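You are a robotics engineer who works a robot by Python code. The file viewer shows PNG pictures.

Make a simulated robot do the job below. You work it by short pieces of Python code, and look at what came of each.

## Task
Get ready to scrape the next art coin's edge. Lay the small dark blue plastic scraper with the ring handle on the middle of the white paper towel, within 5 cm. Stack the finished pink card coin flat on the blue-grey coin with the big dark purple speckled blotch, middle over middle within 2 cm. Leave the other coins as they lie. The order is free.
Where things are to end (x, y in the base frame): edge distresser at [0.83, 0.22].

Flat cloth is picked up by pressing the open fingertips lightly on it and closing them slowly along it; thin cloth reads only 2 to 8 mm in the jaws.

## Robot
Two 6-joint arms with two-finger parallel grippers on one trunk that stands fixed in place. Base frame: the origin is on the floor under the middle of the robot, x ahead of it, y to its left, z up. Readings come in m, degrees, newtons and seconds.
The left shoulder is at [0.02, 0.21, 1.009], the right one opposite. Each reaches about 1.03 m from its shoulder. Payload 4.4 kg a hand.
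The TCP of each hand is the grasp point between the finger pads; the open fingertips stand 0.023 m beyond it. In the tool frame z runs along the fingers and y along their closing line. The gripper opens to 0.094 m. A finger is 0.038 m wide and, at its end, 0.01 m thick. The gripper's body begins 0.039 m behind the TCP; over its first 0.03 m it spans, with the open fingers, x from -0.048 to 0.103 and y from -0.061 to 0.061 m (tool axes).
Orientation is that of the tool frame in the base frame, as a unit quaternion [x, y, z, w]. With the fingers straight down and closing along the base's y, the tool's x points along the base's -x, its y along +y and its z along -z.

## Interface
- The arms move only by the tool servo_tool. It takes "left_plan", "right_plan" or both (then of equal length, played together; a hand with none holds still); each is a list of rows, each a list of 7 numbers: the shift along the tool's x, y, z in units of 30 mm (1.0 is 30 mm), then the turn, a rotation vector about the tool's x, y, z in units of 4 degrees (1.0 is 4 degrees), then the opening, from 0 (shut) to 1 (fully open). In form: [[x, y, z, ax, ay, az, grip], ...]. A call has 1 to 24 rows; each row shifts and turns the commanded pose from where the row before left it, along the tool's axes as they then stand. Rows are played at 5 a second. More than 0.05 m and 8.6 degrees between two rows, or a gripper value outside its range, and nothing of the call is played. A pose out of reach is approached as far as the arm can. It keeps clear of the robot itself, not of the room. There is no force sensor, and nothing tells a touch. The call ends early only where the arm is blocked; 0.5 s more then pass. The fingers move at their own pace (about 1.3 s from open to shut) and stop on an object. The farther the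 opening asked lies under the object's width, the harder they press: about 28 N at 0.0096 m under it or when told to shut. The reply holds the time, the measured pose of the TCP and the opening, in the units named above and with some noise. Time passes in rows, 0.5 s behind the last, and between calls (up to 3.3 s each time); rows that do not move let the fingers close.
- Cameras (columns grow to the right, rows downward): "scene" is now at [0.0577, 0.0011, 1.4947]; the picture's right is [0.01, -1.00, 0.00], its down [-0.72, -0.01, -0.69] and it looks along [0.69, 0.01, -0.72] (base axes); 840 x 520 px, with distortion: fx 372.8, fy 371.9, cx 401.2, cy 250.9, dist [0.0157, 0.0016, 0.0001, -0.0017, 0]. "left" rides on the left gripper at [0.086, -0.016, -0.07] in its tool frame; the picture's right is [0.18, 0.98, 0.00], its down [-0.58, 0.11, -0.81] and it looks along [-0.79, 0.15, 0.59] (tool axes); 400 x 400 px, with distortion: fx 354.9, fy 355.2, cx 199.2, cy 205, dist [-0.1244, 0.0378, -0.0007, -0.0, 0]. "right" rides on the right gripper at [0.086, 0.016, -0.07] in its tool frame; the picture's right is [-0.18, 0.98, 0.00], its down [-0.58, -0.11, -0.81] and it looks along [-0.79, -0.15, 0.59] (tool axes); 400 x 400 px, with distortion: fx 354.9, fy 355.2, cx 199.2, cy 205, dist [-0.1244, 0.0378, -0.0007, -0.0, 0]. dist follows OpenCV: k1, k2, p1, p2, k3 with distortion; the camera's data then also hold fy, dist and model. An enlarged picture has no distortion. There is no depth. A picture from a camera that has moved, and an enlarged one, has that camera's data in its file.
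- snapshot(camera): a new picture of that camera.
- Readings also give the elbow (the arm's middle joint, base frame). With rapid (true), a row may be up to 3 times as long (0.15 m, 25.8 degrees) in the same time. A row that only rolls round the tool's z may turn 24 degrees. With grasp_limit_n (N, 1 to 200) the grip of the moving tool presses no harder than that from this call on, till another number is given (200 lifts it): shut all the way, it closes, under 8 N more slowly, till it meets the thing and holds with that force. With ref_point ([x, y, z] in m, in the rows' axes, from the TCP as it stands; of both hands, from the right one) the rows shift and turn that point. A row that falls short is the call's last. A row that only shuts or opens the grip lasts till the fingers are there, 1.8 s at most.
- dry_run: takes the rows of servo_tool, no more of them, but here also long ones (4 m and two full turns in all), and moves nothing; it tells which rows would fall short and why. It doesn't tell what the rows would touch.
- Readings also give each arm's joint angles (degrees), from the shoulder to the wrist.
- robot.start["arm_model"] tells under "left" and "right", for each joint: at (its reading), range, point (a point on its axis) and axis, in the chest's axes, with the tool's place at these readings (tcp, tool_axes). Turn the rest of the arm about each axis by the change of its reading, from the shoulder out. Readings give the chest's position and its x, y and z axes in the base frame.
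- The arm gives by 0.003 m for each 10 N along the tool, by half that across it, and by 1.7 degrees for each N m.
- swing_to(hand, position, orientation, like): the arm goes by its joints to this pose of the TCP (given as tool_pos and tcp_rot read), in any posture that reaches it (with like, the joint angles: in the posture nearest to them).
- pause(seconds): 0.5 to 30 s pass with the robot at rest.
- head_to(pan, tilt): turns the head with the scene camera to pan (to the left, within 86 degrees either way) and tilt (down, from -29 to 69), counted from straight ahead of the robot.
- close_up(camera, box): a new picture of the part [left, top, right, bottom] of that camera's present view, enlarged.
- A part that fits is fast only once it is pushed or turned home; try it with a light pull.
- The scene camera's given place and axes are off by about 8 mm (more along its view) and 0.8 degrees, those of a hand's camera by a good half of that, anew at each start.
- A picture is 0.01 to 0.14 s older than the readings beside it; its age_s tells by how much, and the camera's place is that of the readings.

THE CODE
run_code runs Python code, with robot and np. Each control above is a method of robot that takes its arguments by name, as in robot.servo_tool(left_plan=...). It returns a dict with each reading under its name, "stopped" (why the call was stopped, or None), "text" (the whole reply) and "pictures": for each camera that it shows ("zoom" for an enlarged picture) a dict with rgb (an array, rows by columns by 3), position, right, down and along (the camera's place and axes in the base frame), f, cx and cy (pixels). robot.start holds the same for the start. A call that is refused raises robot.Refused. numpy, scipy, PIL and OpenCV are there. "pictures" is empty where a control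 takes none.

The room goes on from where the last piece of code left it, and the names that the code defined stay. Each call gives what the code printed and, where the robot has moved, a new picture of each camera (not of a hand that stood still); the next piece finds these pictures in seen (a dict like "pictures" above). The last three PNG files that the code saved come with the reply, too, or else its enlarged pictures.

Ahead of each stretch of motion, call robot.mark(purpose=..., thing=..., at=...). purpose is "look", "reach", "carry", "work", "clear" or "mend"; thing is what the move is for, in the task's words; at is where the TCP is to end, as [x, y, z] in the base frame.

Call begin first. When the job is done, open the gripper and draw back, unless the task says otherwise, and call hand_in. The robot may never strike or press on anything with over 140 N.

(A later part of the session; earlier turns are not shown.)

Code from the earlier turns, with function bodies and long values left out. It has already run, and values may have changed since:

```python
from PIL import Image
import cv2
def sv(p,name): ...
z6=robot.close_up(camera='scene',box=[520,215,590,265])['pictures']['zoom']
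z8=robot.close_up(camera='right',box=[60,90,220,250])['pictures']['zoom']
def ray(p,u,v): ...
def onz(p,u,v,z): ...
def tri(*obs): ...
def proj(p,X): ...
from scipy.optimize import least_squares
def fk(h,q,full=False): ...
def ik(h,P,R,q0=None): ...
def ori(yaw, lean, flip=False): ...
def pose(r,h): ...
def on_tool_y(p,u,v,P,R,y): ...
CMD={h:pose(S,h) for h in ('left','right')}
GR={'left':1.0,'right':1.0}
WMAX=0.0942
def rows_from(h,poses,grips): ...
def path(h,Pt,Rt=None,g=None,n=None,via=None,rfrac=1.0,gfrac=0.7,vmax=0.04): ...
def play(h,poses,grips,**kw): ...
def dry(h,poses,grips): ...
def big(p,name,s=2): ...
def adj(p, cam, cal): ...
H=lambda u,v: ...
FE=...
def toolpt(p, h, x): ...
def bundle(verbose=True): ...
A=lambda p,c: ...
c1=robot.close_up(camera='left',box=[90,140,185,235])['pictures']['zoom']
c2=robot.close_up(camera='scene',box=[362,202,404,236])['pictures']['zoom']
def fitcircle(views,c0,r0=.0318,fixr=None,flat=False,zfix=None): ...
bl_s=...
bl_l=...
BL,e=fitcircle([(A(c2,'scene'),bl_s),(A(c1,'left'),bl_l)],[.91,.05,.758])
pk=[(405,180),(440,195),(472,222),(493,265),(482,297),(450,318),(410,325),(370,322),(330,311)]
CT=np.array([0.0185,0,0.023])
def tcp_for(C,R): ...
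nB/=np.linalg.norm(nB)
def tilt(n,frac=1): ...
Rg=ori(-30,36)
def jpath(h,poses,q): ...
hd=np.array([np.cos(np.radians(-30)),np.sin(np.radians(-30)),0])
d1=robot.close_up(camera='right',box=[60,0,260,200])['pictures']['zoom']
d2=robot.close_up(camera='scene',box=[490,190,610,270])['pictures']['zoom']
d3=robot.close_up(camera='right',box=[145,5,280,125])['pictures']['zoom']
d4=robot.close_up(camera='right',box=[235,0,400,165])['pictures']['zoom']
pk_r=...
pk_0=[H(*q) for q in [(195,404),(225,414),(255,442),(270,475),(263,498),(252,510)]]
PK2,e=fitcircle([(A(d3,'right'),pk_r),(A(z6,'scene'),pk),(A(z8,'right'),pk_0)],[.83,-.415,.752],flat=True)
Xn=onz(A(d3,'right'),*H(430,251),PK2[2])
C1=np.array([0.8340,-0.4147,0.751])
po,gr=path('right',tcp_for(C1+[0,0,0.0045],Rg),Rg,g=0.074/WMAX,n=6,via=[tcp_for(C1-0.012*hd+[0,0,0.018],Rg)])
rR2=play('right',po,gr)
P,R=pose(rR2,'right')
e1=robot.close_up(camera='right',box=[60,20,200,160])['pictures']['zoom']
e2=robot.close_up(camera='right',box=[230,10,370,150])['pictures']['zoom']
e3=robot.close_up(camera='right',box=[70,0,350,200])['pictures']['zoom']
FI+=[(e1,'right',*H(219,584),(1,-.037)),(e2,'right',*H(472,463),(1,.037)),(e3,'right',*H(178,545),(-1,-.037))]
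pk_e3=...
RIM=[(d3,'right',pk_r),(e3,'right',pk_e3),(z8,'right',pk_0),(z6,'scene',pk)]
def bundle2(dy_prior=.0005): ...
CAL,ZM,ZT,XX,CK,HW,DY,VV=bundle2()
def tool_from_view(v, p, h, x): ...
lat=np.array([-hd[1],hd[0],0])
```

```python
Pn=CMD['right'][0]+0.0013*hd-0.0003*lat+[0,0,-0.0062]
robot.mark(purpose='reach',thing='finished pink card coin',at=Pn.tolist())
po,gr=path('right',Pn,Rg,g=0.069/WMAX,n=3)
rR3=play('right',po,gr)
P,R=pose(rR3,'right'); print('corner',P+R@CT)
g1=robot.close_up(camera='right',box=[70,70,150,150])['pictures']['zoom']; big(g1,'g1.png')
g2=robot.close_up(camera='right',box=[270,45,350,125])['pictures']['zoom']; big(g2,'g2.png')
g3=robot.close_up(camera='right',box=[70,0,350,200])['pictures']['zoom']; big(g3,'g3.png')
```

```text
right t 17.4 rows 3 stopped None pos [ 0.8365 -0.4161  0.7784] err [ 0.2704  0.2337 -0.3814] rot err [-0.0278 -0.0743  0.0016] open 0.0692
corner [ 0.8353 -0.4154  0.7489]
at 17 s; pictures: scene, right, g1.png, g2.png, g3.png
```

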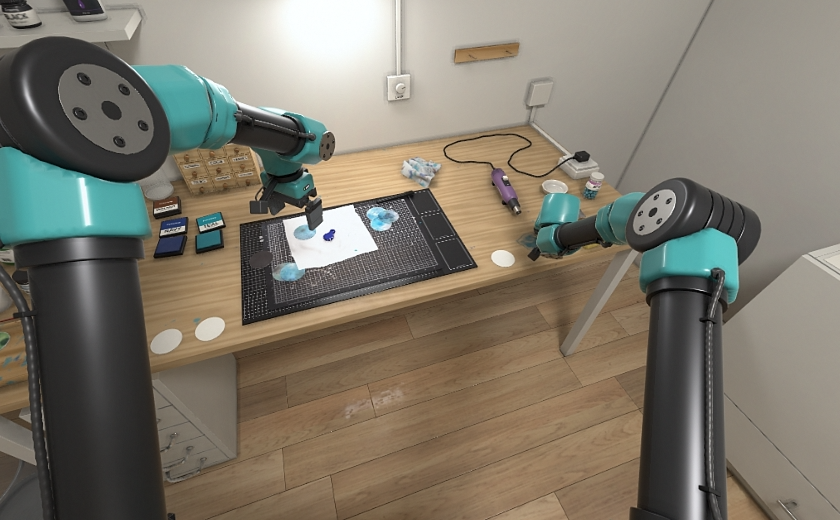

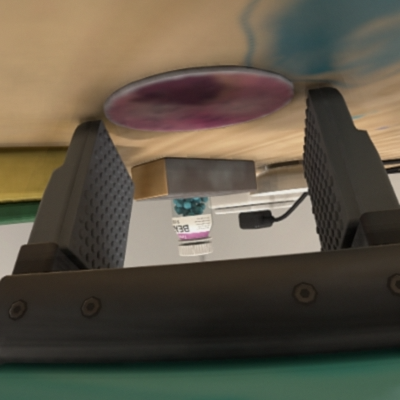

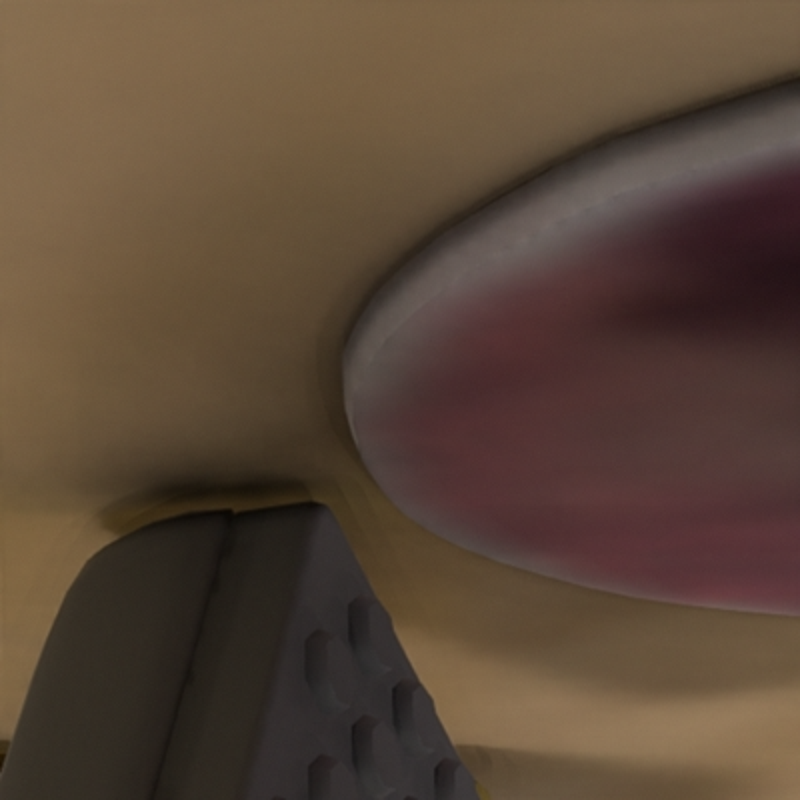

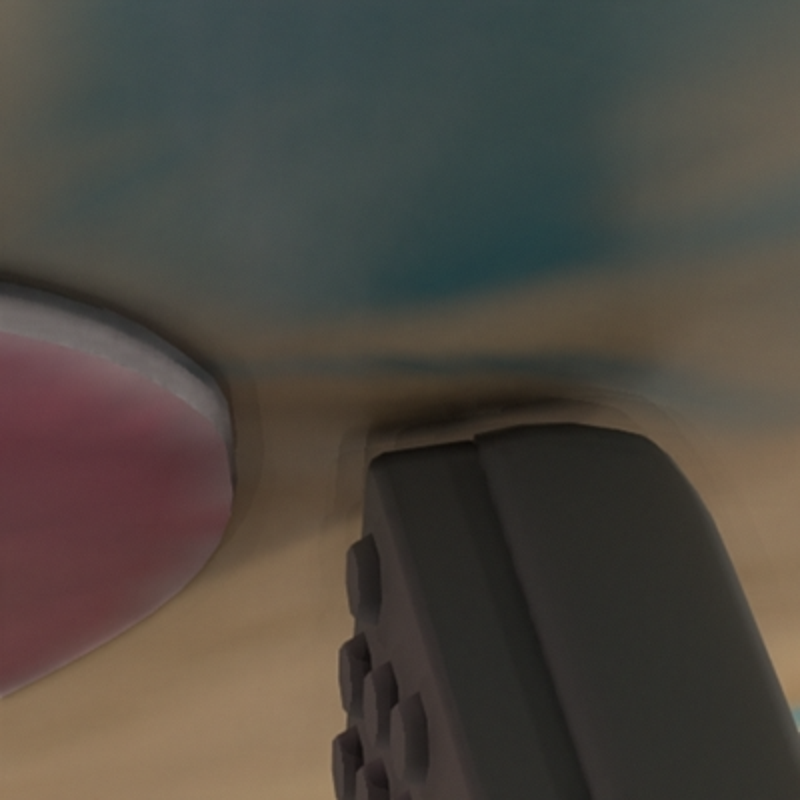

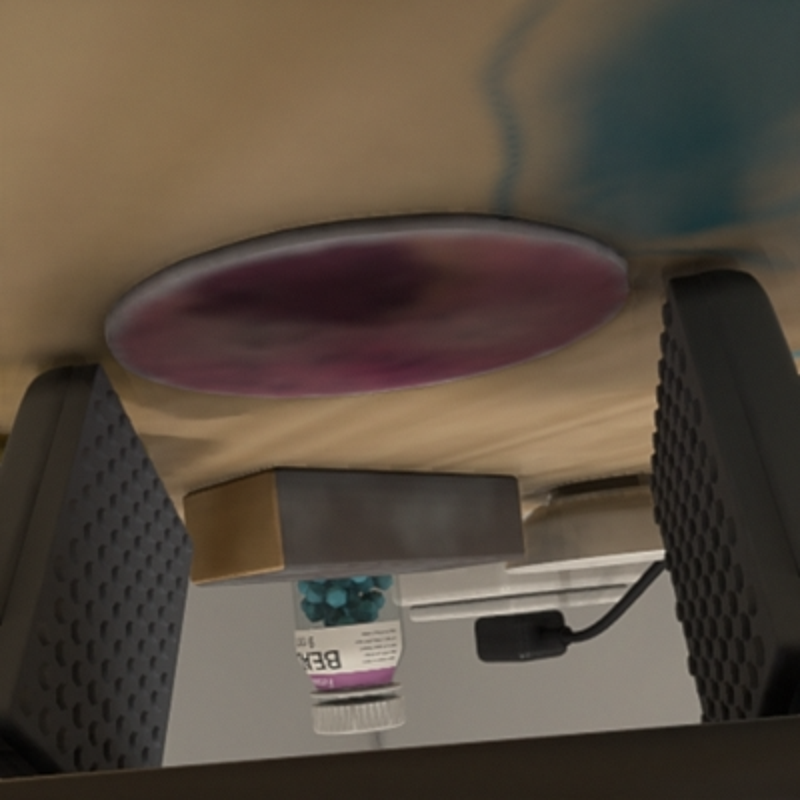

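```python
def rim_top(p,c0,r,hand='right',nang=40,sel=None):
    # draw the predicted top rim for checking
    im=np.array(Image.fromarray(p['rgb']).resize((800,800),Image.BICUBIC))
    a=adj(p,hand,CAL)
    for t in np.linspace(0,2*np.pi,120):
        u,v=proj(a,np.array(c0)+r*np.array([np.cos(t),np.sin(t),0]))*2+.5
        cv2.circle(im,(int(round(u)),int(round(v))),1,(0,255,0),-1)
    return im
pk_g3=[H(*q) for q in [(105,338),(125,310),(175,280),(250,252),(340,235),(440,228),(530,231),(595,250),(628,280),(610,311),(550,347),(470,374),(380,392),(290,398),(200,390),(135,370)]]
for nm,p,pts,fc in (('e3',e3,pk_e3,[(79,367),(692,276)]),('g3',g3,pk_g3,[(98,365),(667,277)])):
    a=adj(p,'right',CAL)
    ck,e=fitcircle([(a,pts)],CK[:3],flat=True,fixr=.0313); print(nm,ck,e)
    for y,uv in zip((-1,1),fc):
        w=(.037 if nm=='e3' else .0346)+DY
        X=toolpt(p,'right',[HW,y*w,.023]); d=X-ck[:3]
        print('  along',round(d@hd,4),'lat',round(d@lat,4),'over coin top',round(d[2],4),proj(a,X)*2,uv)
print('block corner',onz(adj(e3,'right',CAL),*H(275,450),ZT),onz(adj(g3,'right',CAL),*H(275,468),ZT),e3['position'],g3['position'])
Image.fromarray(rim_top(g3,ck[:3],.0313)).save('g3r.png')
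```

```text
e3 [ 0.8358 -0.4153  0.7529 -0.0005  0.      0.0313] 0.8827083901983619
  along -0.002 lat -0.0375 over coin top 0.0037 [ 81.4119 365.7322] (79, 367)
  along -0.002 lat 0.0384 over coin top 0.0039 [689.5672 276.1334] (692, 276)
g3 [ 0.8367 -0.4153  0.752  -0.0005  0.0022  0.0313] 1.6423189120730894
  along -0.0011 lat -0.0346 over coin top -0.0008 [ 98.963  363.2595] (98, 365)
  along -0.001 lat 0.0364 over coin top -0.0007 [668.4301 279.3468] (667, 277)
block corner [ 0.9063 -0.5002  0.7509] [ 0.9035 -0.4962  0.7509] [ 0.7476 -0.3455  0.7923] [ 0.7495 -0.3455  0.7867]
at 17 s; pictures: g3r.png
```

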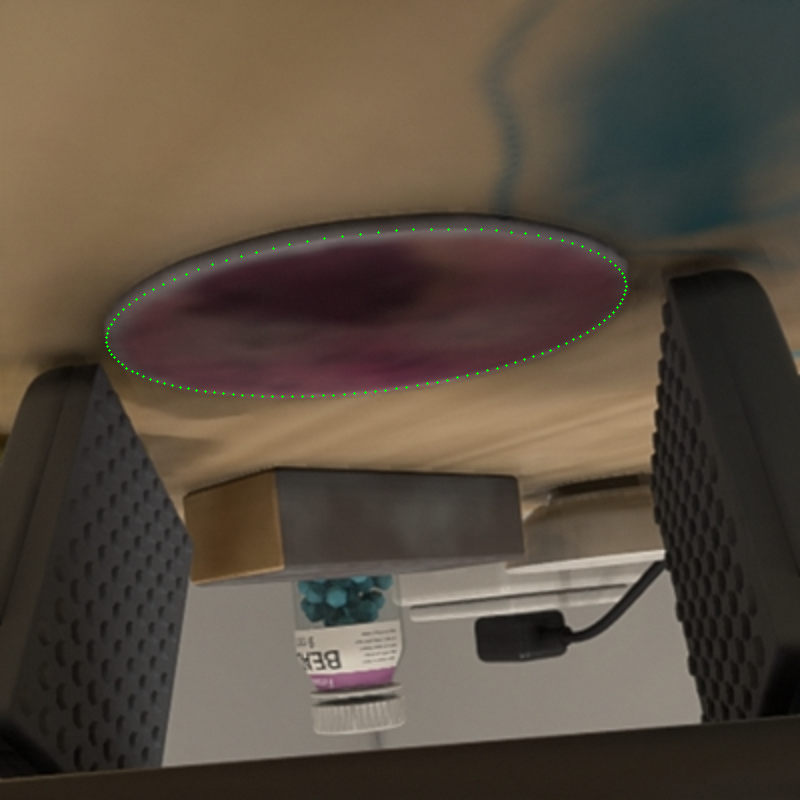

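```python
Pn=CMD['right'][0]+0.0003*hd-0.0005*lat+[0,0,-0.0013]
robot.mark(purpose='reach',thing='finished pink card coin',at=Pn.tolist())
rR4=play('right',[(Pn,Rg)],[GR['right']])
h1=robot.close_up(camera='right',box=[70,70,150,150])['pictures']['zoom']; big(h1,'h1.png')
h2=robot.close_up(camera='right',box=[270,45,350,125])['pictures']['zoom']; big(h2,'h2.png')
h3=robot.close_up(camera='right',box=[70,0,350,200])['pictures']['zoom']; big(h3,'h3.png')
def shift(a,b,box):
    x0,y0,x1,y1=box
    ga=cv2.cvtColor(a['rgb'],cv2.COLOR_RGB2GRAY).astype(np.float32);gb=cv2.cvtColor(b['rgb'],cv2.COLOR_RGB2GRAY).astype(np.float32)
    ga=cv2.resize(ga,None,fx=4,fy=4,interpolation=cv2.INTER_CUBIC);gb=cv2.resize(gb,None,fx=4,fy=4,interpolation=cv2.INTER_CUBIC)
    t=ga[4*y0:4*y1,4*x0:4*x1]; m=cv2.matchTemplate(gb,t,cv2.TM_CCOEFF_NORMED); _,mx,_,loc=cv2.minMaxLoc(m)
    return loc[0]/4-x0,loc[1]/4-y0,round(mx,3)
for nm,bx in (('coin near',(130,100,260,130)),('coin far',(110,185,230,205)),('block',(120,225,200,260)),('plug',(235,300,300,335)),('cap',(150,335,210,372))):
    print(nm,shift(g3,e3,bx),shift(g3,h3,bx))
print(h3['f'],h3['position'])
```

```text
right t 17.8 rows 1 stopped None pos [ 0.8365 -0.4161  0.7784] err [0.2606 0.8167 0.9186] rot err [-0.0278 -0.0743  0.0016] open 0.0692
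coin near (-2.5, -22.5, 0.983) (0.0, 0.25, 0.996)
coin far (1.5, -14.25, 0.994) (-0.5, 0.0, 0.999)
block (-0.25, -9.0, 0.992) (0.0, -0.25, 0.998)
plug (0.0, -4.25, 0.997) (-0.25, -0.25, 0.998)
cap (0.0, -5.75, 0.988) (-0.25, -0.25, 0.987)
478.6 [ 0.7495 -0.3455  0.7867]
at 18 s; pictures: scene, h1.png, h2.png, h3.png
```

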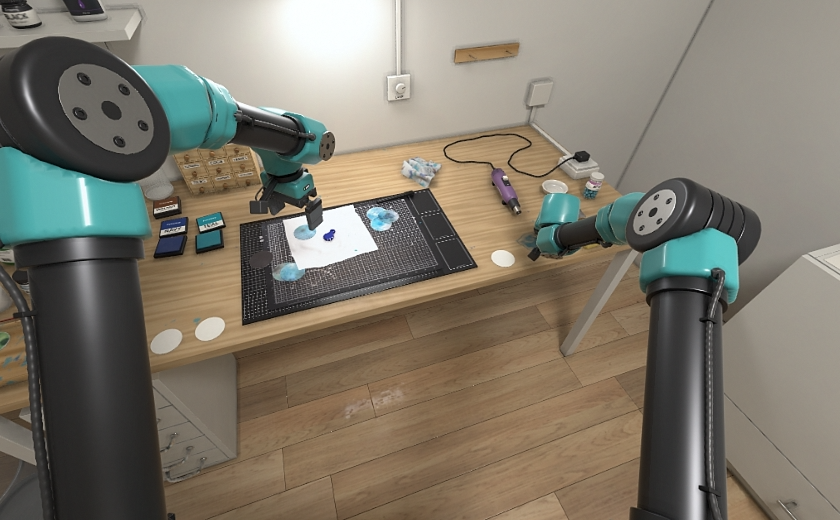

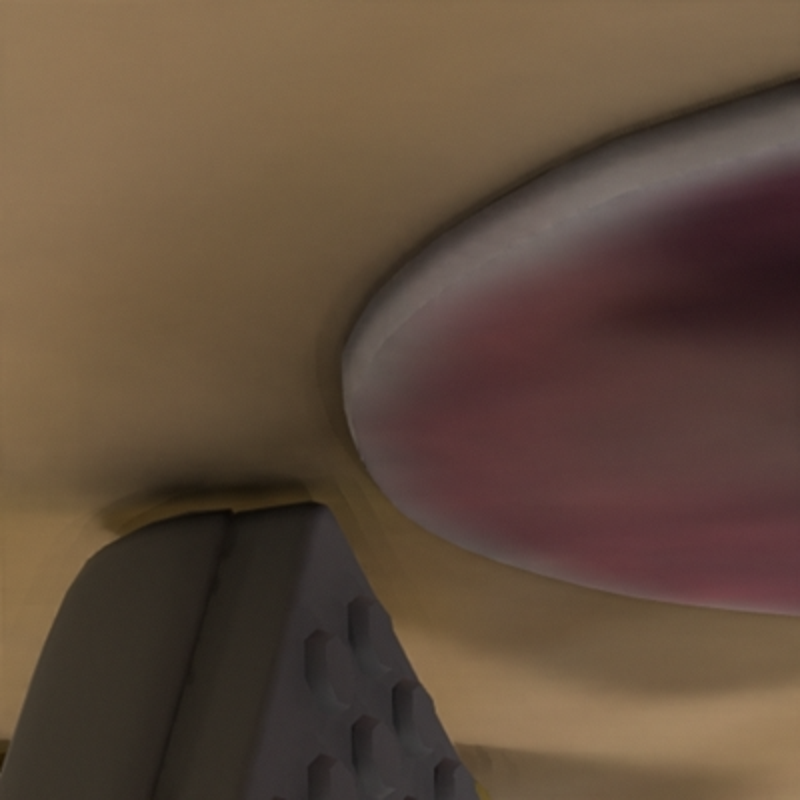

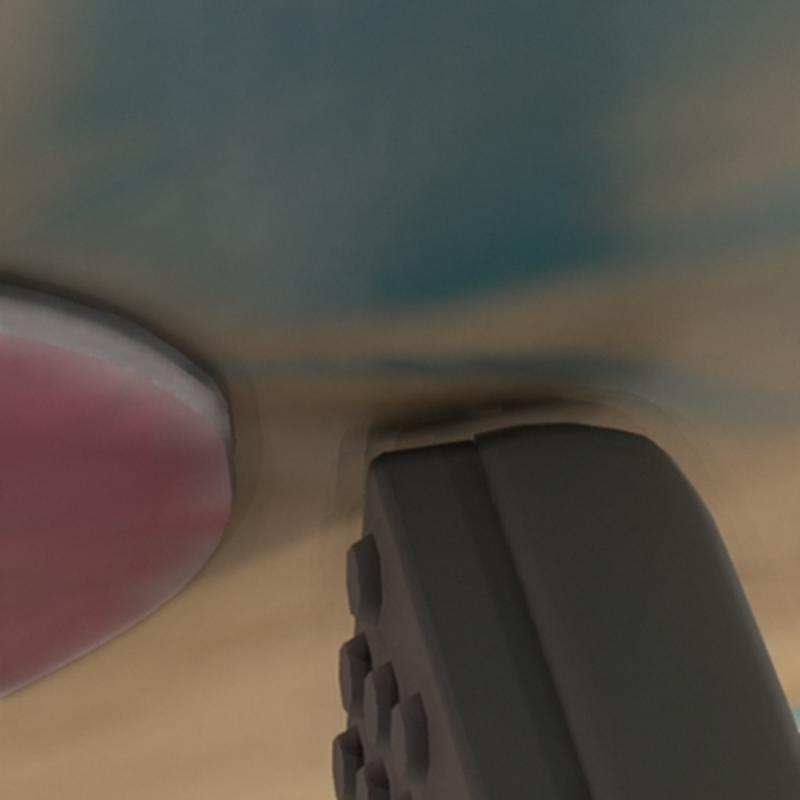

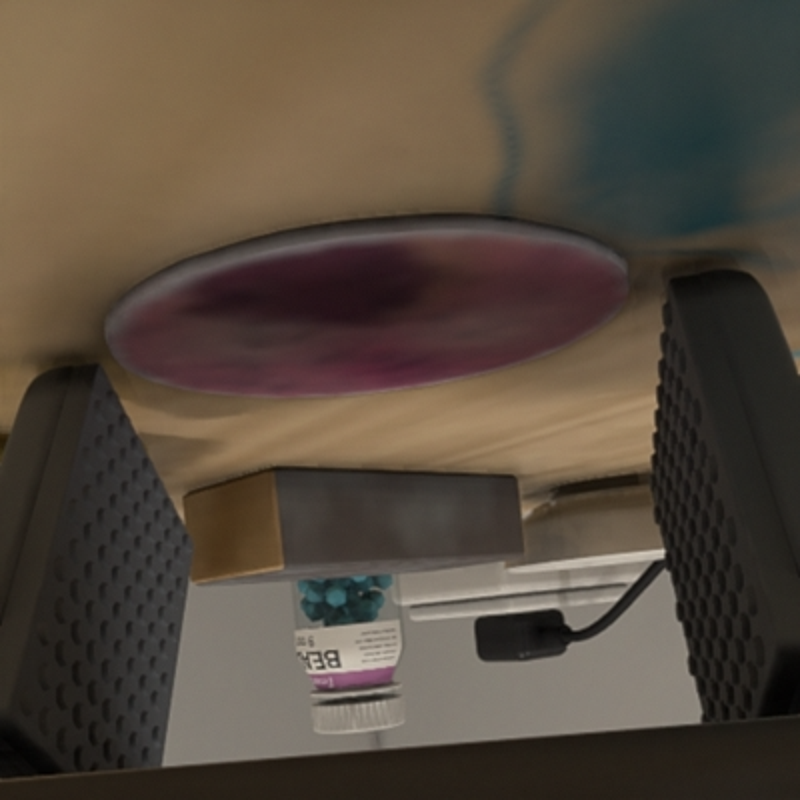

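```python
Pn=CMD['right'][0]+[0,0,0.0009]
robot.mark(purpose='reach',thing='finished pink card coin',at=Pn.tolist())
GC=0.0592/WMAX
rR5=play('right',[(Pn,Rg),(Pn,Rg)],[GC,GC],grasp_limit_n=8)
i1=robot.close_up(camera='right',box=[70,70,150,150])['pictures']['zoom']; big(i1,'i1.png')
i2=robot.close_up(camera='right',box=[270,45,350,125])['pictures']['zoom']; big(i2,'i2.png')
i3=robot.close_up(camera='right',box=[70,0,350,200])['pictures']['zoom']; big(i3,'i3.png')
for nm,bx in (('coin near',(130,100,260,130)),('coin far',(110,185,230,205)),('block',(120,225,200,260)),('plug',(235,300,300,335)),('cap',(150,335,210,372))):
    print(nm,shift(h3,i3,bx))
```

```text
right t 19.0 rows 2 stopped None pos [ 0.8353 -0.4173  0.779 ] err [-0.9394 -0.3833  0.6186] rot err [-0.0278 -0.0743  0.0016] open 0.0626
coin near (1.25, 1.0, 0.882)
coin far (1.25, 1.25, 0.992)
block (1.5, -0.25, 0.996)
plug (0.75, -0.25, 0.999)
cap (1.0, -0.25, 0.99)
at 19 s; pictures: scene, right, i1.png, i2.png, i3.png
```

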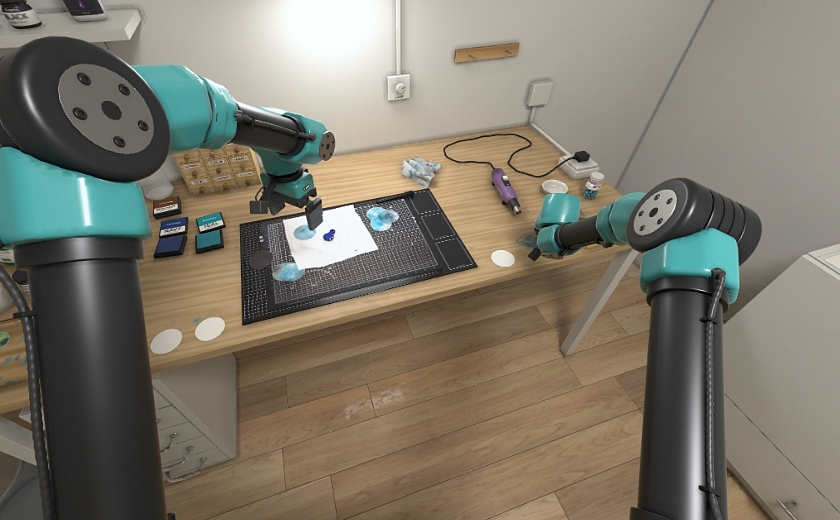

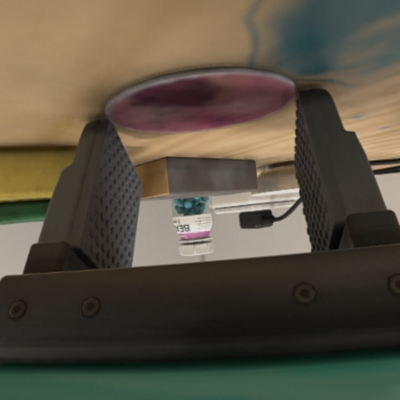

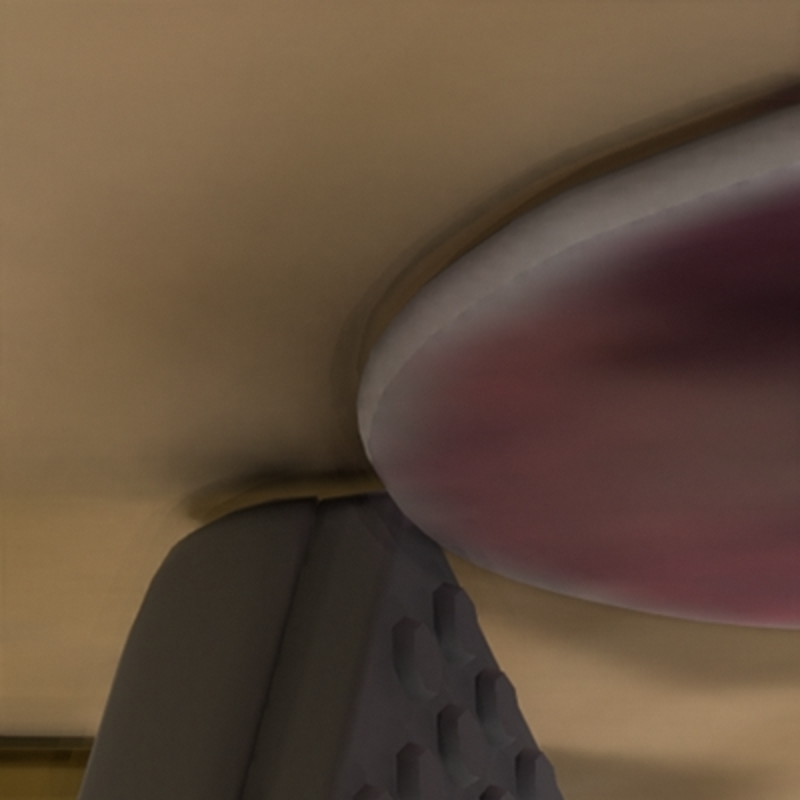

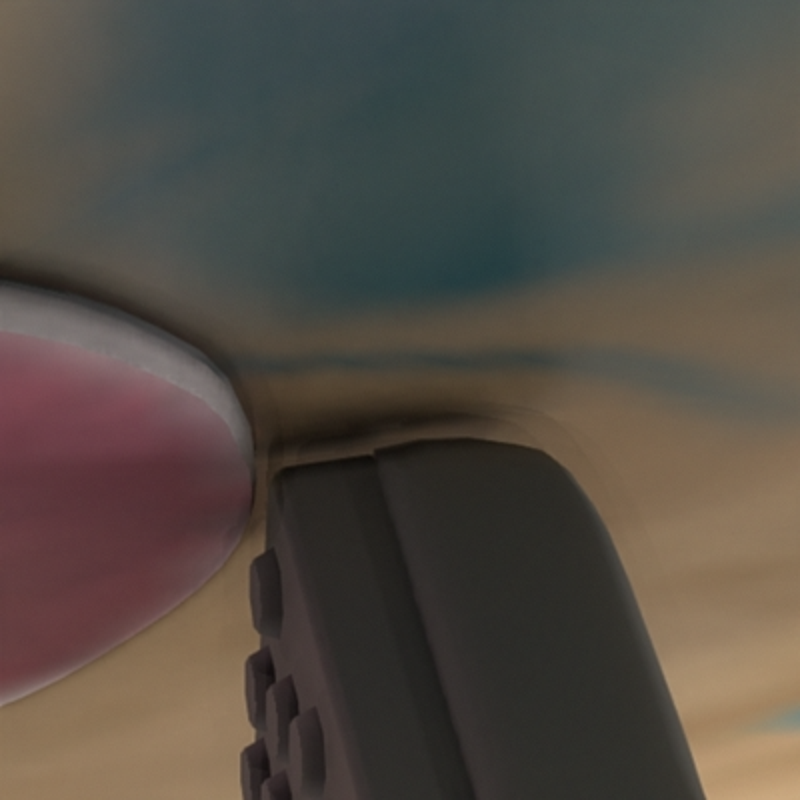

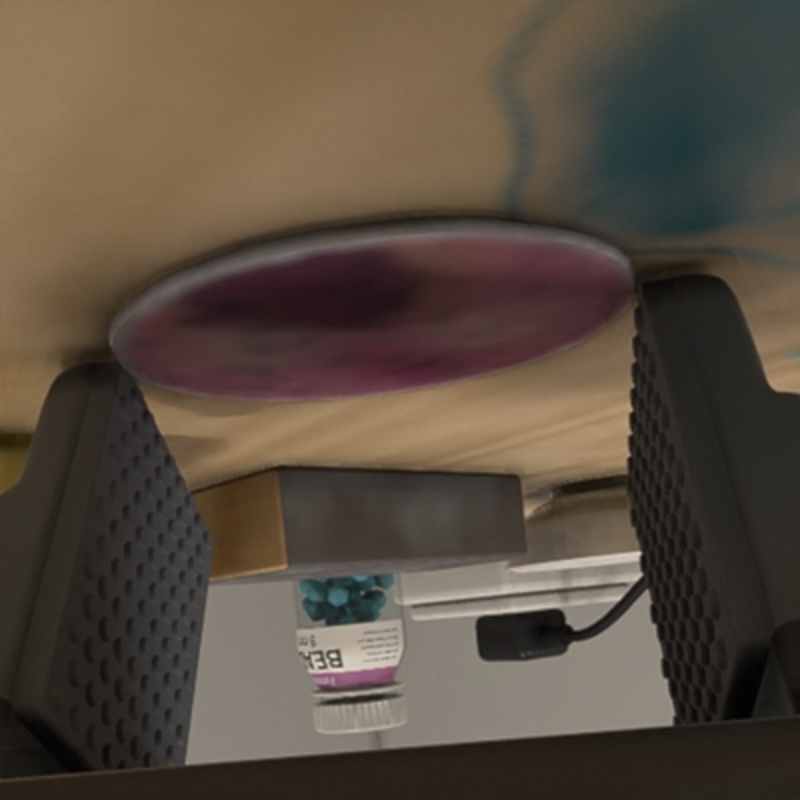

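```python
print('nozzle',tri((A(z8,'right'),*H(486,660)),(A(d2,'scene'),218,146),(A(d4,'right'),*H(800,530))))
PICK=CMD['right'][0].copy()
Rp=tilt(nB,1.0)@ori(6,36)
robot.mark(purpose='carry',thing='finished pink card coin',at=tcp_for(BL[:3]+[0,0,.001],Rp).tolist())
po,gr=path('right',PICK+[-0.003,0.002,0.03],Rg,n=5)
rR6=play('right',po,gr)
j3=robot.close_up(camera='right',box=[70,0,350,200])['pictures']['zoom']; big(j3,'j3.png')
```

```text
nozzle (array([ 0.9221, -0.3369,  0.7762]), [np.float64(0.0007979125339680355), np.float64(0.0005048753515234383), np.float64(0.0011929921362064386)])
right t 20.4 rows 5 stopped None pos [ 0.8333 -0.4123  0.8081] err [ 0.0606  2.6167 -0.2814] rot err [-0.0278 -0.0743  0.0016] open 0.0626
at 20 s; pictures: scene, right, j3.png
```

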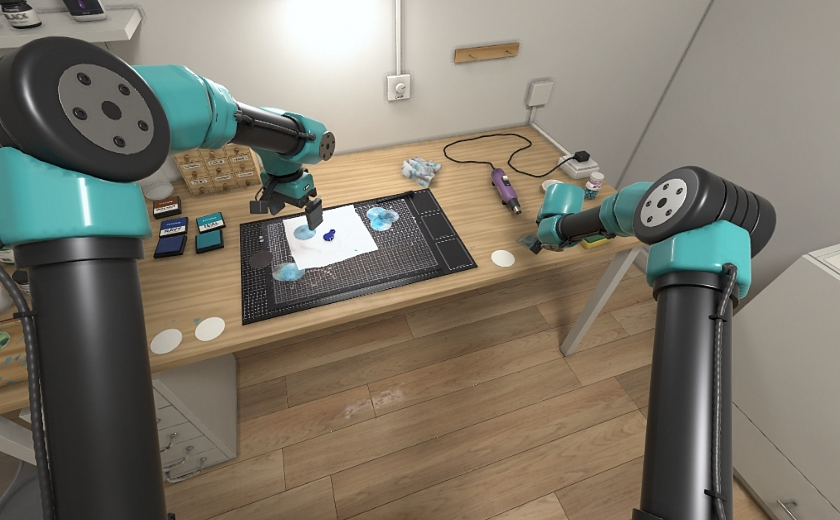

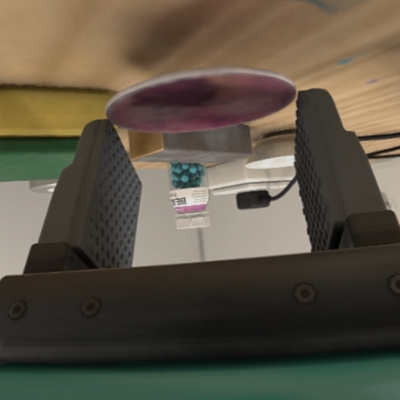

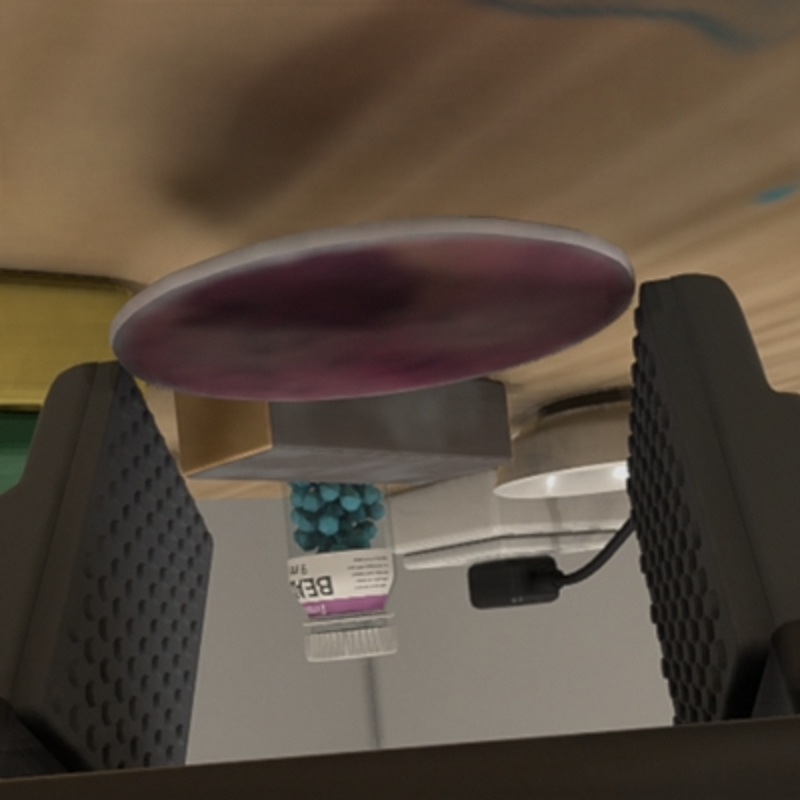

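```python
BL2,e=fitcircle([(A(c2,'scene'),bl_s),(A(c1,'left'),bl_l)],[.91,.05,.758]);print('blotch',BL2,e,'mat',ZM)
BC=np.array([(BL[0]+BL2[0])/2,(BL[1]+BL2[1])/2,0.757])
Rp=tilt(nB,1.0)@ori(6,36)
HOV=tcp_for(BC+[-0.006,-0.001,0.02],Rp)
P0=CMD['right'][0]
via=[np.array([0.828,-0.33,0.84]),np.array([0.85,-0.15,0.852]),np.array([0.893,0.01,0.832])]
po,gr=path('right',HOV,Rp,n=18,via=via,rfrac=0.95)
J=jpath('right',po+[(tcp_for(BC,Rp),Rp)],rR6['right_joint angles']); print(J.round(0)); print(np.array([p for p,_ in po]))
dry('right',po+[(tcp_for(BC,Rp),Rp)],gr+[gr[-1]])
```

```text
blotch [ 0.9187  0.0538  0.759   0.0529 -0.0839  0.0316] 1.6748031213156154 mat 0.7560719422572038
[[ 13.  58.   0.  82. -98.  25.  99.   0.]
 [ 12.  57.   0.  84. -98.  25.  99.   0.]
 [ 11.  56.   0.  85. -98.  25.  99.   0.]
 [ 10.  55.   0.  87. -98.  24.  99.   0.]
 [  8.  55.   0.  88. -98.  24.  99.   0.]
 [  5.  55.   0.  89. -98.  24.  99.   0.]
 [  3.  56.   0.  89. -96.  23.  97.   0.]
 [ -0.  57.   0.  87. -93.  23.  94.   0.]
 [ -3.  59.   0.  86. -89.  22.  90.   0.]
 [ -6.  61.   0.  83. -84.  22.  85.   0.]
 [ -9.  63.   0.  79. -78.  22.  79.   0.]
 [-12.  66.   0.  74. -70.  22.  71.   0.]
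 [-14.  69.   0.  68. -62.  23.  63.   0.]
 [-16.  73.   0.  62. -54.  25.  54.   0.]
 [-17.  77.   0.  55. -47.  27.  46.   0.]
 [-18.  80.   0.  47. -41.  30.  40.   0.]
 [-18.  83.   0.  41. -38.  32.  36.   0.]
 [-18.  85.   0.  39. -37.  33.  35.   0.]
 [-18.  89.   0.  32. -34.  35.  31.   0.]]
[[ 0.8327 -0.4109  0.8103]
 [ 0.8315 -0.3994  0.8159]
 [ 0.8299 -0.3813  0.8243]
 [ 0.8285 -0.3573  0.8336]
 [ 0.828  -0.3281  0.8402]
 [ 0.8294 -0.2943  0.8441]
 [ 0.8331 -0.2568  0.8475]
 [ 0.8387 -0.2169  0.8502]
 [ 0.8455 -0.1762  0.8517]
 [ 0.8525 -0.1361  0.8518]
 [ 0.8607 -0.0964  0.8496]
 [ 0.8701 -0.0589  0.8454]
 [ 0.8801 -0.0257  0.84  ]
 [ 0.8898  0.0018  0.8341]
 [ 0.8989  0.0228  0.8266]
 [ 0.9074  0.0375  0.8163]
 [ 0.9132  0.0466  0.8088]
 [ 0.9153  0.0497  0.8063]]
every row is in reach
at 20 s; pictures: scene
```

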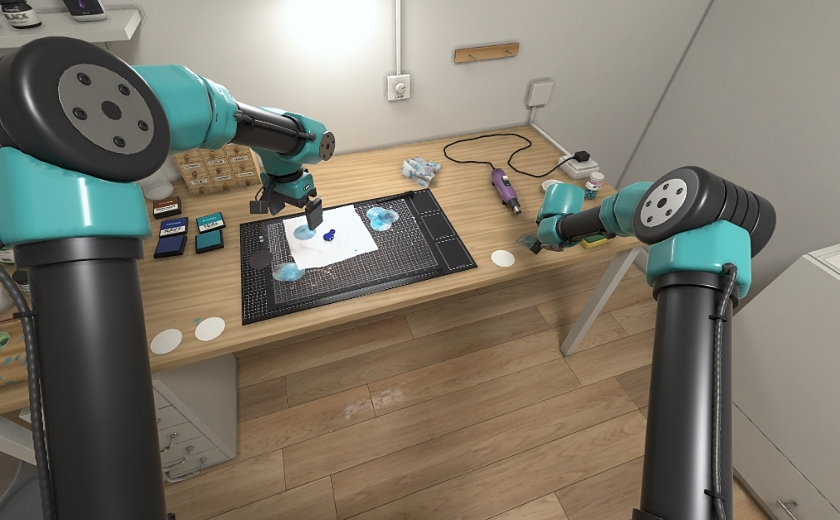

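```python
robot.mark(purpose='carry',thing='finished pink card coin',at=tcp_for(BC+[0,0,.001],Rp).tolist())
rR7=play('right',po,gr)
P,R=pose(rR7,'right'); print('corner',P+R@CT, rR7['right_joint angles'])
k1=robot.close_up(camera='right',box=[70,0,350,200])['pictures']['zoom']; big(k1,'k1.png')
k2=robot.close_up(camera='left',box=[90,140,185,235])['pictures']['zoom']; big(k2,'k2.png')
k3=robot.close_up(camera='scene',box=[340,180,430,250])['pictures']['zoom']; sv(k3,'k3.png')
```

```text
right t 24.5 rows 18 stopped None pos [0.9147 0.0507 0.8056] err [-0.5769  1.0077 -0.6655] rot err [-0.3139 -0.1955 -0.2267] open 0.0626
corner [0.9116 0.0527 0.7763] [-18.2, 84.5, 0.0, 39.7, -37.9, 32.6, 36.2]
at 24 s; pictures: scene, right, k1.png, k2.png, k3.png
```

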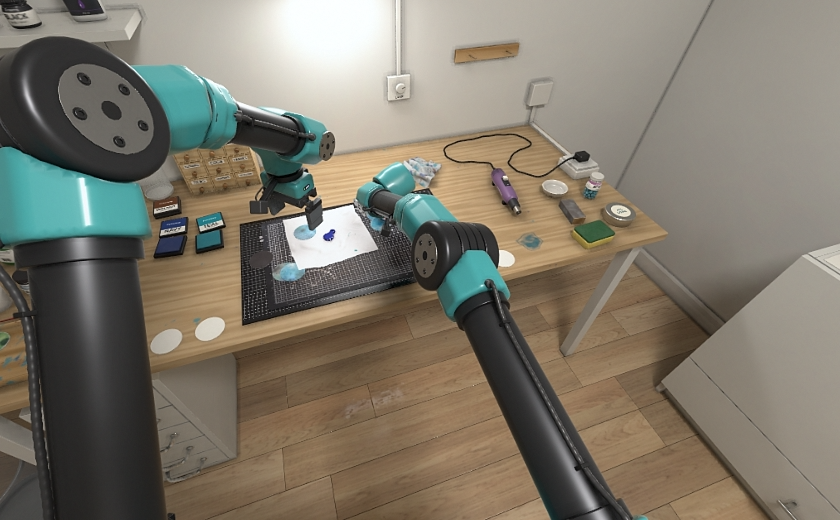

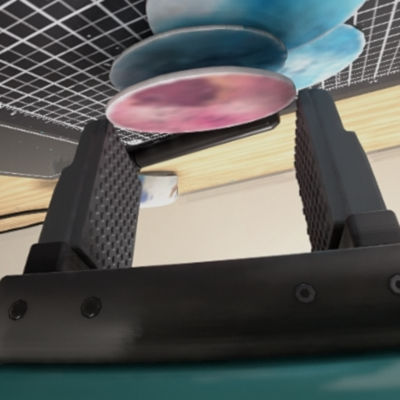

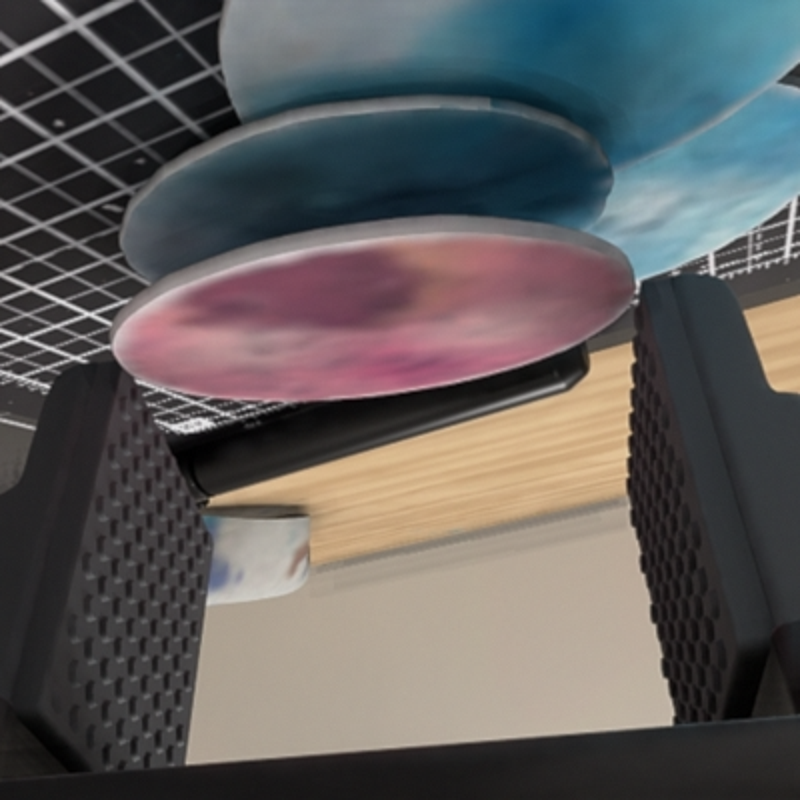

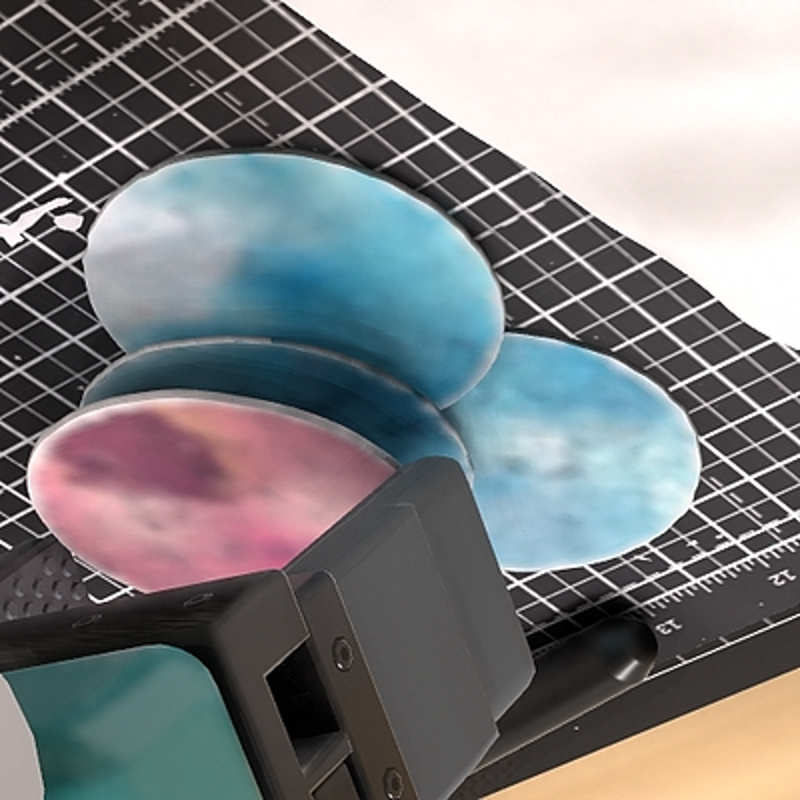

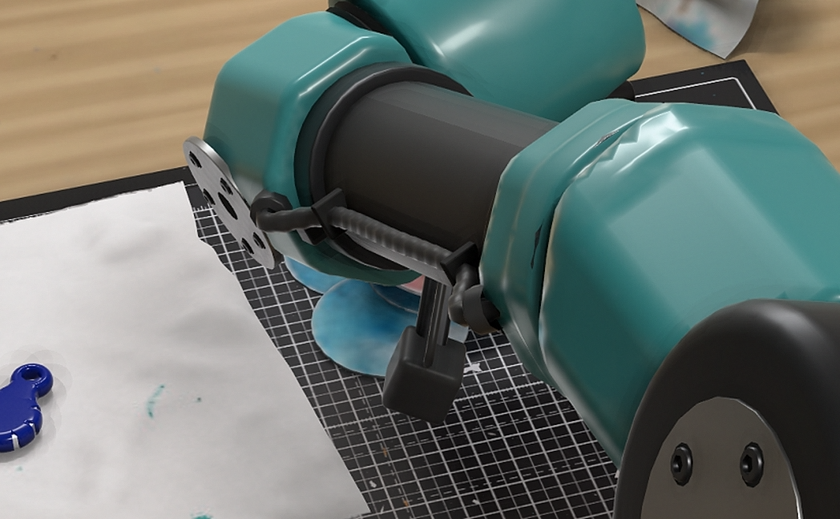

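```python
pk_k1=[H(*q) for q in [(112,345),(130,317),(180,287),(250,260),(340,241),(440,232),(530,235),(600,253),(635,285),(617,315),(555,349),(470,378),(380,395),(290,401),(200,394),(140,376)]]
bl_k1=[H(*q) for q in [(121,240),(135,203),(180,167),(250,135),(330,114),(410,107),(490,110),(560,126),(600,155),(612,185),(600,216),(130,263),(150,281)]]
pk_k2=[H(*q) for q in [(27,480),(42,440),(90,410),(160,399),(240,405),(320,426),(390,464),(45,530),(90,567),(135,589)]]
bl_k2=[H(*q) for q in [(80,408),(105,372),(160,347),(240,341),(320,353),(390,381),(440,415),(468,455)]]
kr=A(k1,'right');kl=A(k2,'left')
print('pink R',fitcircle([(kr,pk_k1)],[.912,.052,.779],fixr=.0313))
print('blot R',fitcircle([(kr,bl_k1)],[.918,.052,.758],fixr=.0314))
print('pink L',fitcircle([(kl,pk_k2)],[.912,.052,.779],fixr=.0313))
pkj,e=fitcircle([(kr,pk_k1),(kl,pk_k2)],[.912,.052,.779]);print('pink RL',pkj,e)
blj,e=fitcircle([(kr,bl_k1),(kl,bl_k2)],[.918,.052,.758]);print('blot RL',blj,e)
def circ_res(p,pts,c,nx,ny,r):
    n=np.array([nx,ny,1.]);n/=np.linalg.norm(n);out=[]
    for u,v in pts:
        o,d=ray(p,u,v);X=o+d*((c-o)@n)/(d@n);out.append((np.linalg.norm(X-c)-r)/.0003)
    return out
def joint(pr,pl,ptsR,ptsL):
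    def f(x):
        cp,npk,cb,nb,rp,rb=x[:3],x[3:5],x[5:8],x[8:10],x[10],x[11]
        sh=lambda p,s:{**p,'position':p['position']+s}
        L=sh(pl,x[12:15]);Lo=sh(A(c1,'left'),x[12:15]+x[15:18]);Sc=sh(A(c2,'scene'),x[18:21])
        r=circ_res(pr,ptsR[0],cp,*npk,rp)+circ_res(pr,ptsR[1],cb,*nb,rb)+circ_res(L,ptsL[0],cp,*npk,rp)+circ_res(L,ptsL[1],cb,*nb,rb)+circ_res(Lo,bl_l,cb,*nb,rb)+circ_res(Sc,bl_s,cb,*nb,rb)
        return r+list(x[12:15]/.003)+list(x[15:18]/.001)+list(x[18:21]/.004)+[(rp-.0313)/.0001,(rb-.0314)/.0002]
    s=least_squares(f,np.r_[.912,.052,.779,.05,-.08,.918,.052,.758,.05,-.08,.0313,.0314,np.zeros(9)],x_scale=[.001]*3+[.03]*2+[.001]*3+[.03]*2+[.001]*11)
    print(s.x,np.sqrt(np.mean(s.fun**2))); return s.x
xj=joint(kr,kl,(pk_k1,bl_k1),(pk_k2,bl_k2))
print('offset blot-pink',xj[5:8]-xj[:3])
```

```text
pink R (array([ 0.9152,  0.0524,  0.7775,  0.0507, -0.0624,  0.0313]), np.float64(0.9714184953513136))
blot R (array([ 0.9203,  0.0541,  0.7622,  0.0571, -0.0668,  0.0314]), np.float64(0.30045226787093887))
pink L (array([ 0.9064,  0.0563,  0.7808,  0.0616, -0.0718,  0.0313]), np.float64(0.5517467190333143))
pink RL [ 0.9058  0.054   0.7807  0.0498 -0.0436  0.0293] 4.560224485712764
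blot RL [ 0.9161  0.0549  0.7634  0.0732 -0.0245  0.0313] 5.465388531584547
[ 0.9146  0.0523  0.7777  0.0528 -0.0633  0.9214  0.0542  0.7617  0.0534
 -0.0775  0.0313  0.0316  0.004  -0.001   0.0008  0.0003  0.0007  0.0008
  0.0021  0.0004  0.0027] 0.9077094644544133
offset blot-pink [ 0.0067  0.0019 -0.016 ]
at 24 s; pictures: none, as the robot has not moved
```

```python
Pn=CMD['right'][0]+[0.0058,0.0016,-0.0132]
robot.mark(purpose='carry',thing='finished pink card coin',at=Pn.tolist())
po,gr=path('right',Pn,Rp,n=4)
rR8=play('right',po,gr)
m1=robot.close_up(camera='right',box=[70,0,350,200])['pictures']['zoom']; big(m1,'m1.png')
m2=robot.close_up(camera='left',box=[90,140,185,235])['pictures']['zoom']; big(m2,'m2.png')
```

```text
right t 25.6 rows 4 stopped None pos [0.9207 0.0502 0.7922] err [-0.3769 -1.0923 -0.8655] rot err [-0.3139 -0.1955 -0.2267] open 0.0626
at 26 s; pictures: scene, right, m1.png, m2.png
```

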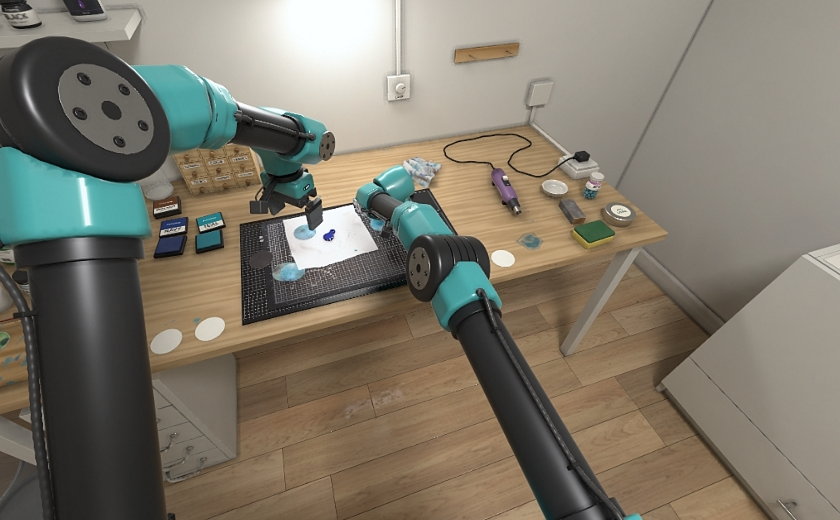

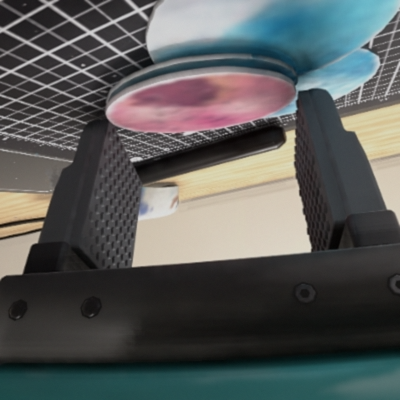

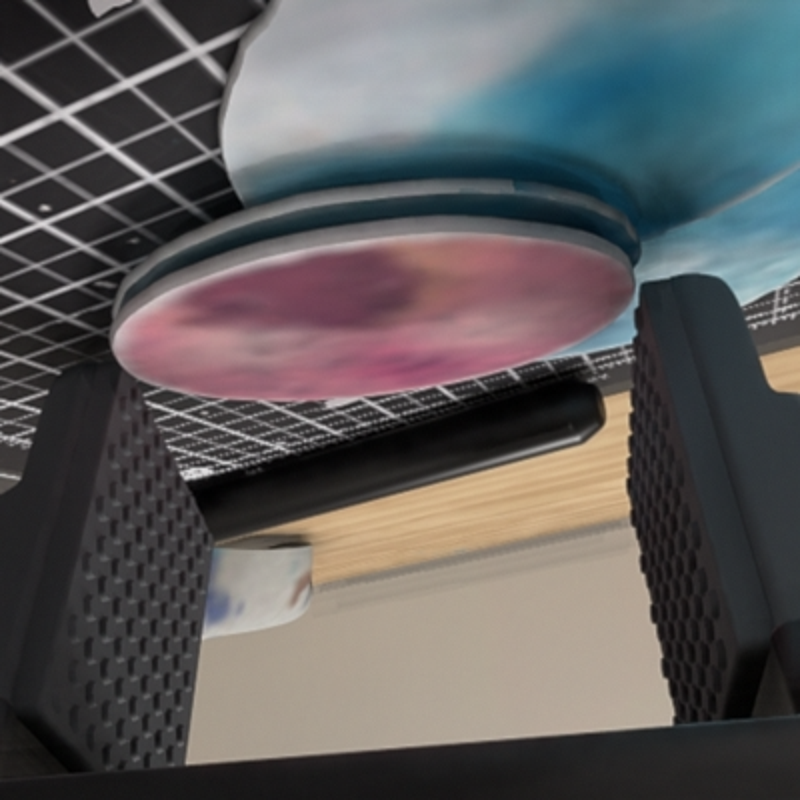

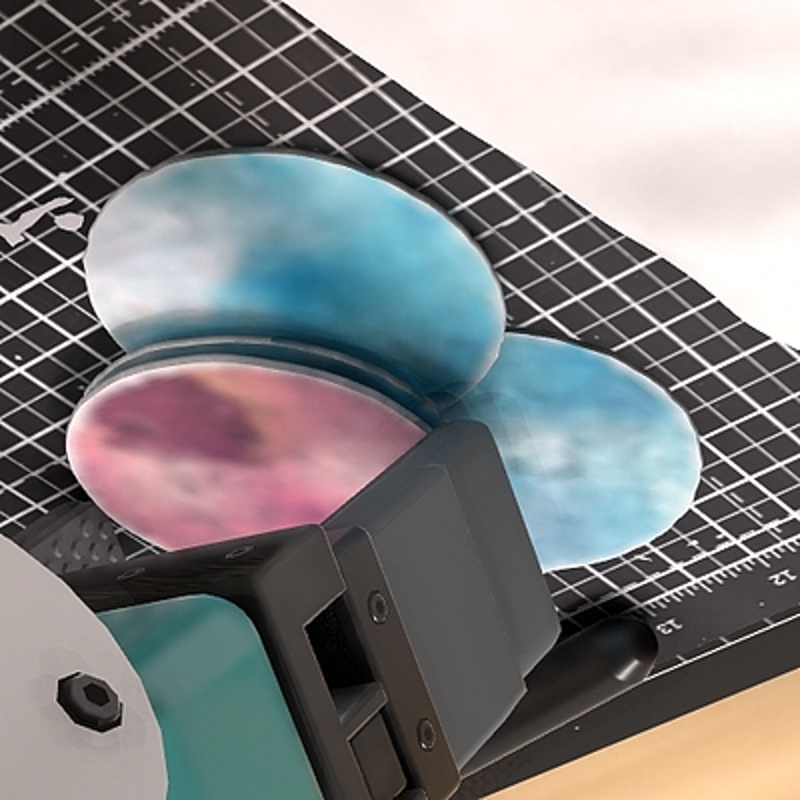

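```python
Pn=CMD['right'][0]+[0.0,0.0005,-0.0013]
robot.mark(purpose='carry',thing='finished pink card coin',at=Pn.tolist())
rR9=play('right',[(Pn,Rp)],[GR['right']])
n0=robot.close_up(camera='right',box=[70,0,350,200])['pictures']['zoom']; big(n0,'n0.png')
END=np.array([0.70,-0.17,0.98])
robot.mark(purpose='clear',thing='finished pink card coin',at=END.tolist())
rR10=play('right',[(Pn,Rp)],[0.073/WMAX])
n1=robot.close_up(camera='right',box=[70,0,350,200])['pictures']['zoom']; big(n1,'n1.png')
n2=robot.close_up(camera='left',box=[90,140,185,235])['pictures']['zoom']; big(n2,'n2.png')
```

```text
right t 26.0 rows 1 stopped None pos [0.9223 0.0512 0.791 ] err [ 1.2231 -0.5923 -0.7655] rot err [-0.3139 -0.1955 -0.2267] open 0.0626
right t 26.6 rows 1 stopped None pos [0.9223 0.0513 0.7911] err [ 1.2231 -0.4923 -0.6655] rot err [-0.3139 -0.1955 -0.2267] open 0.0727
at 27 s; pictures: scene, right, n0.png, n1.png, n2.png
```

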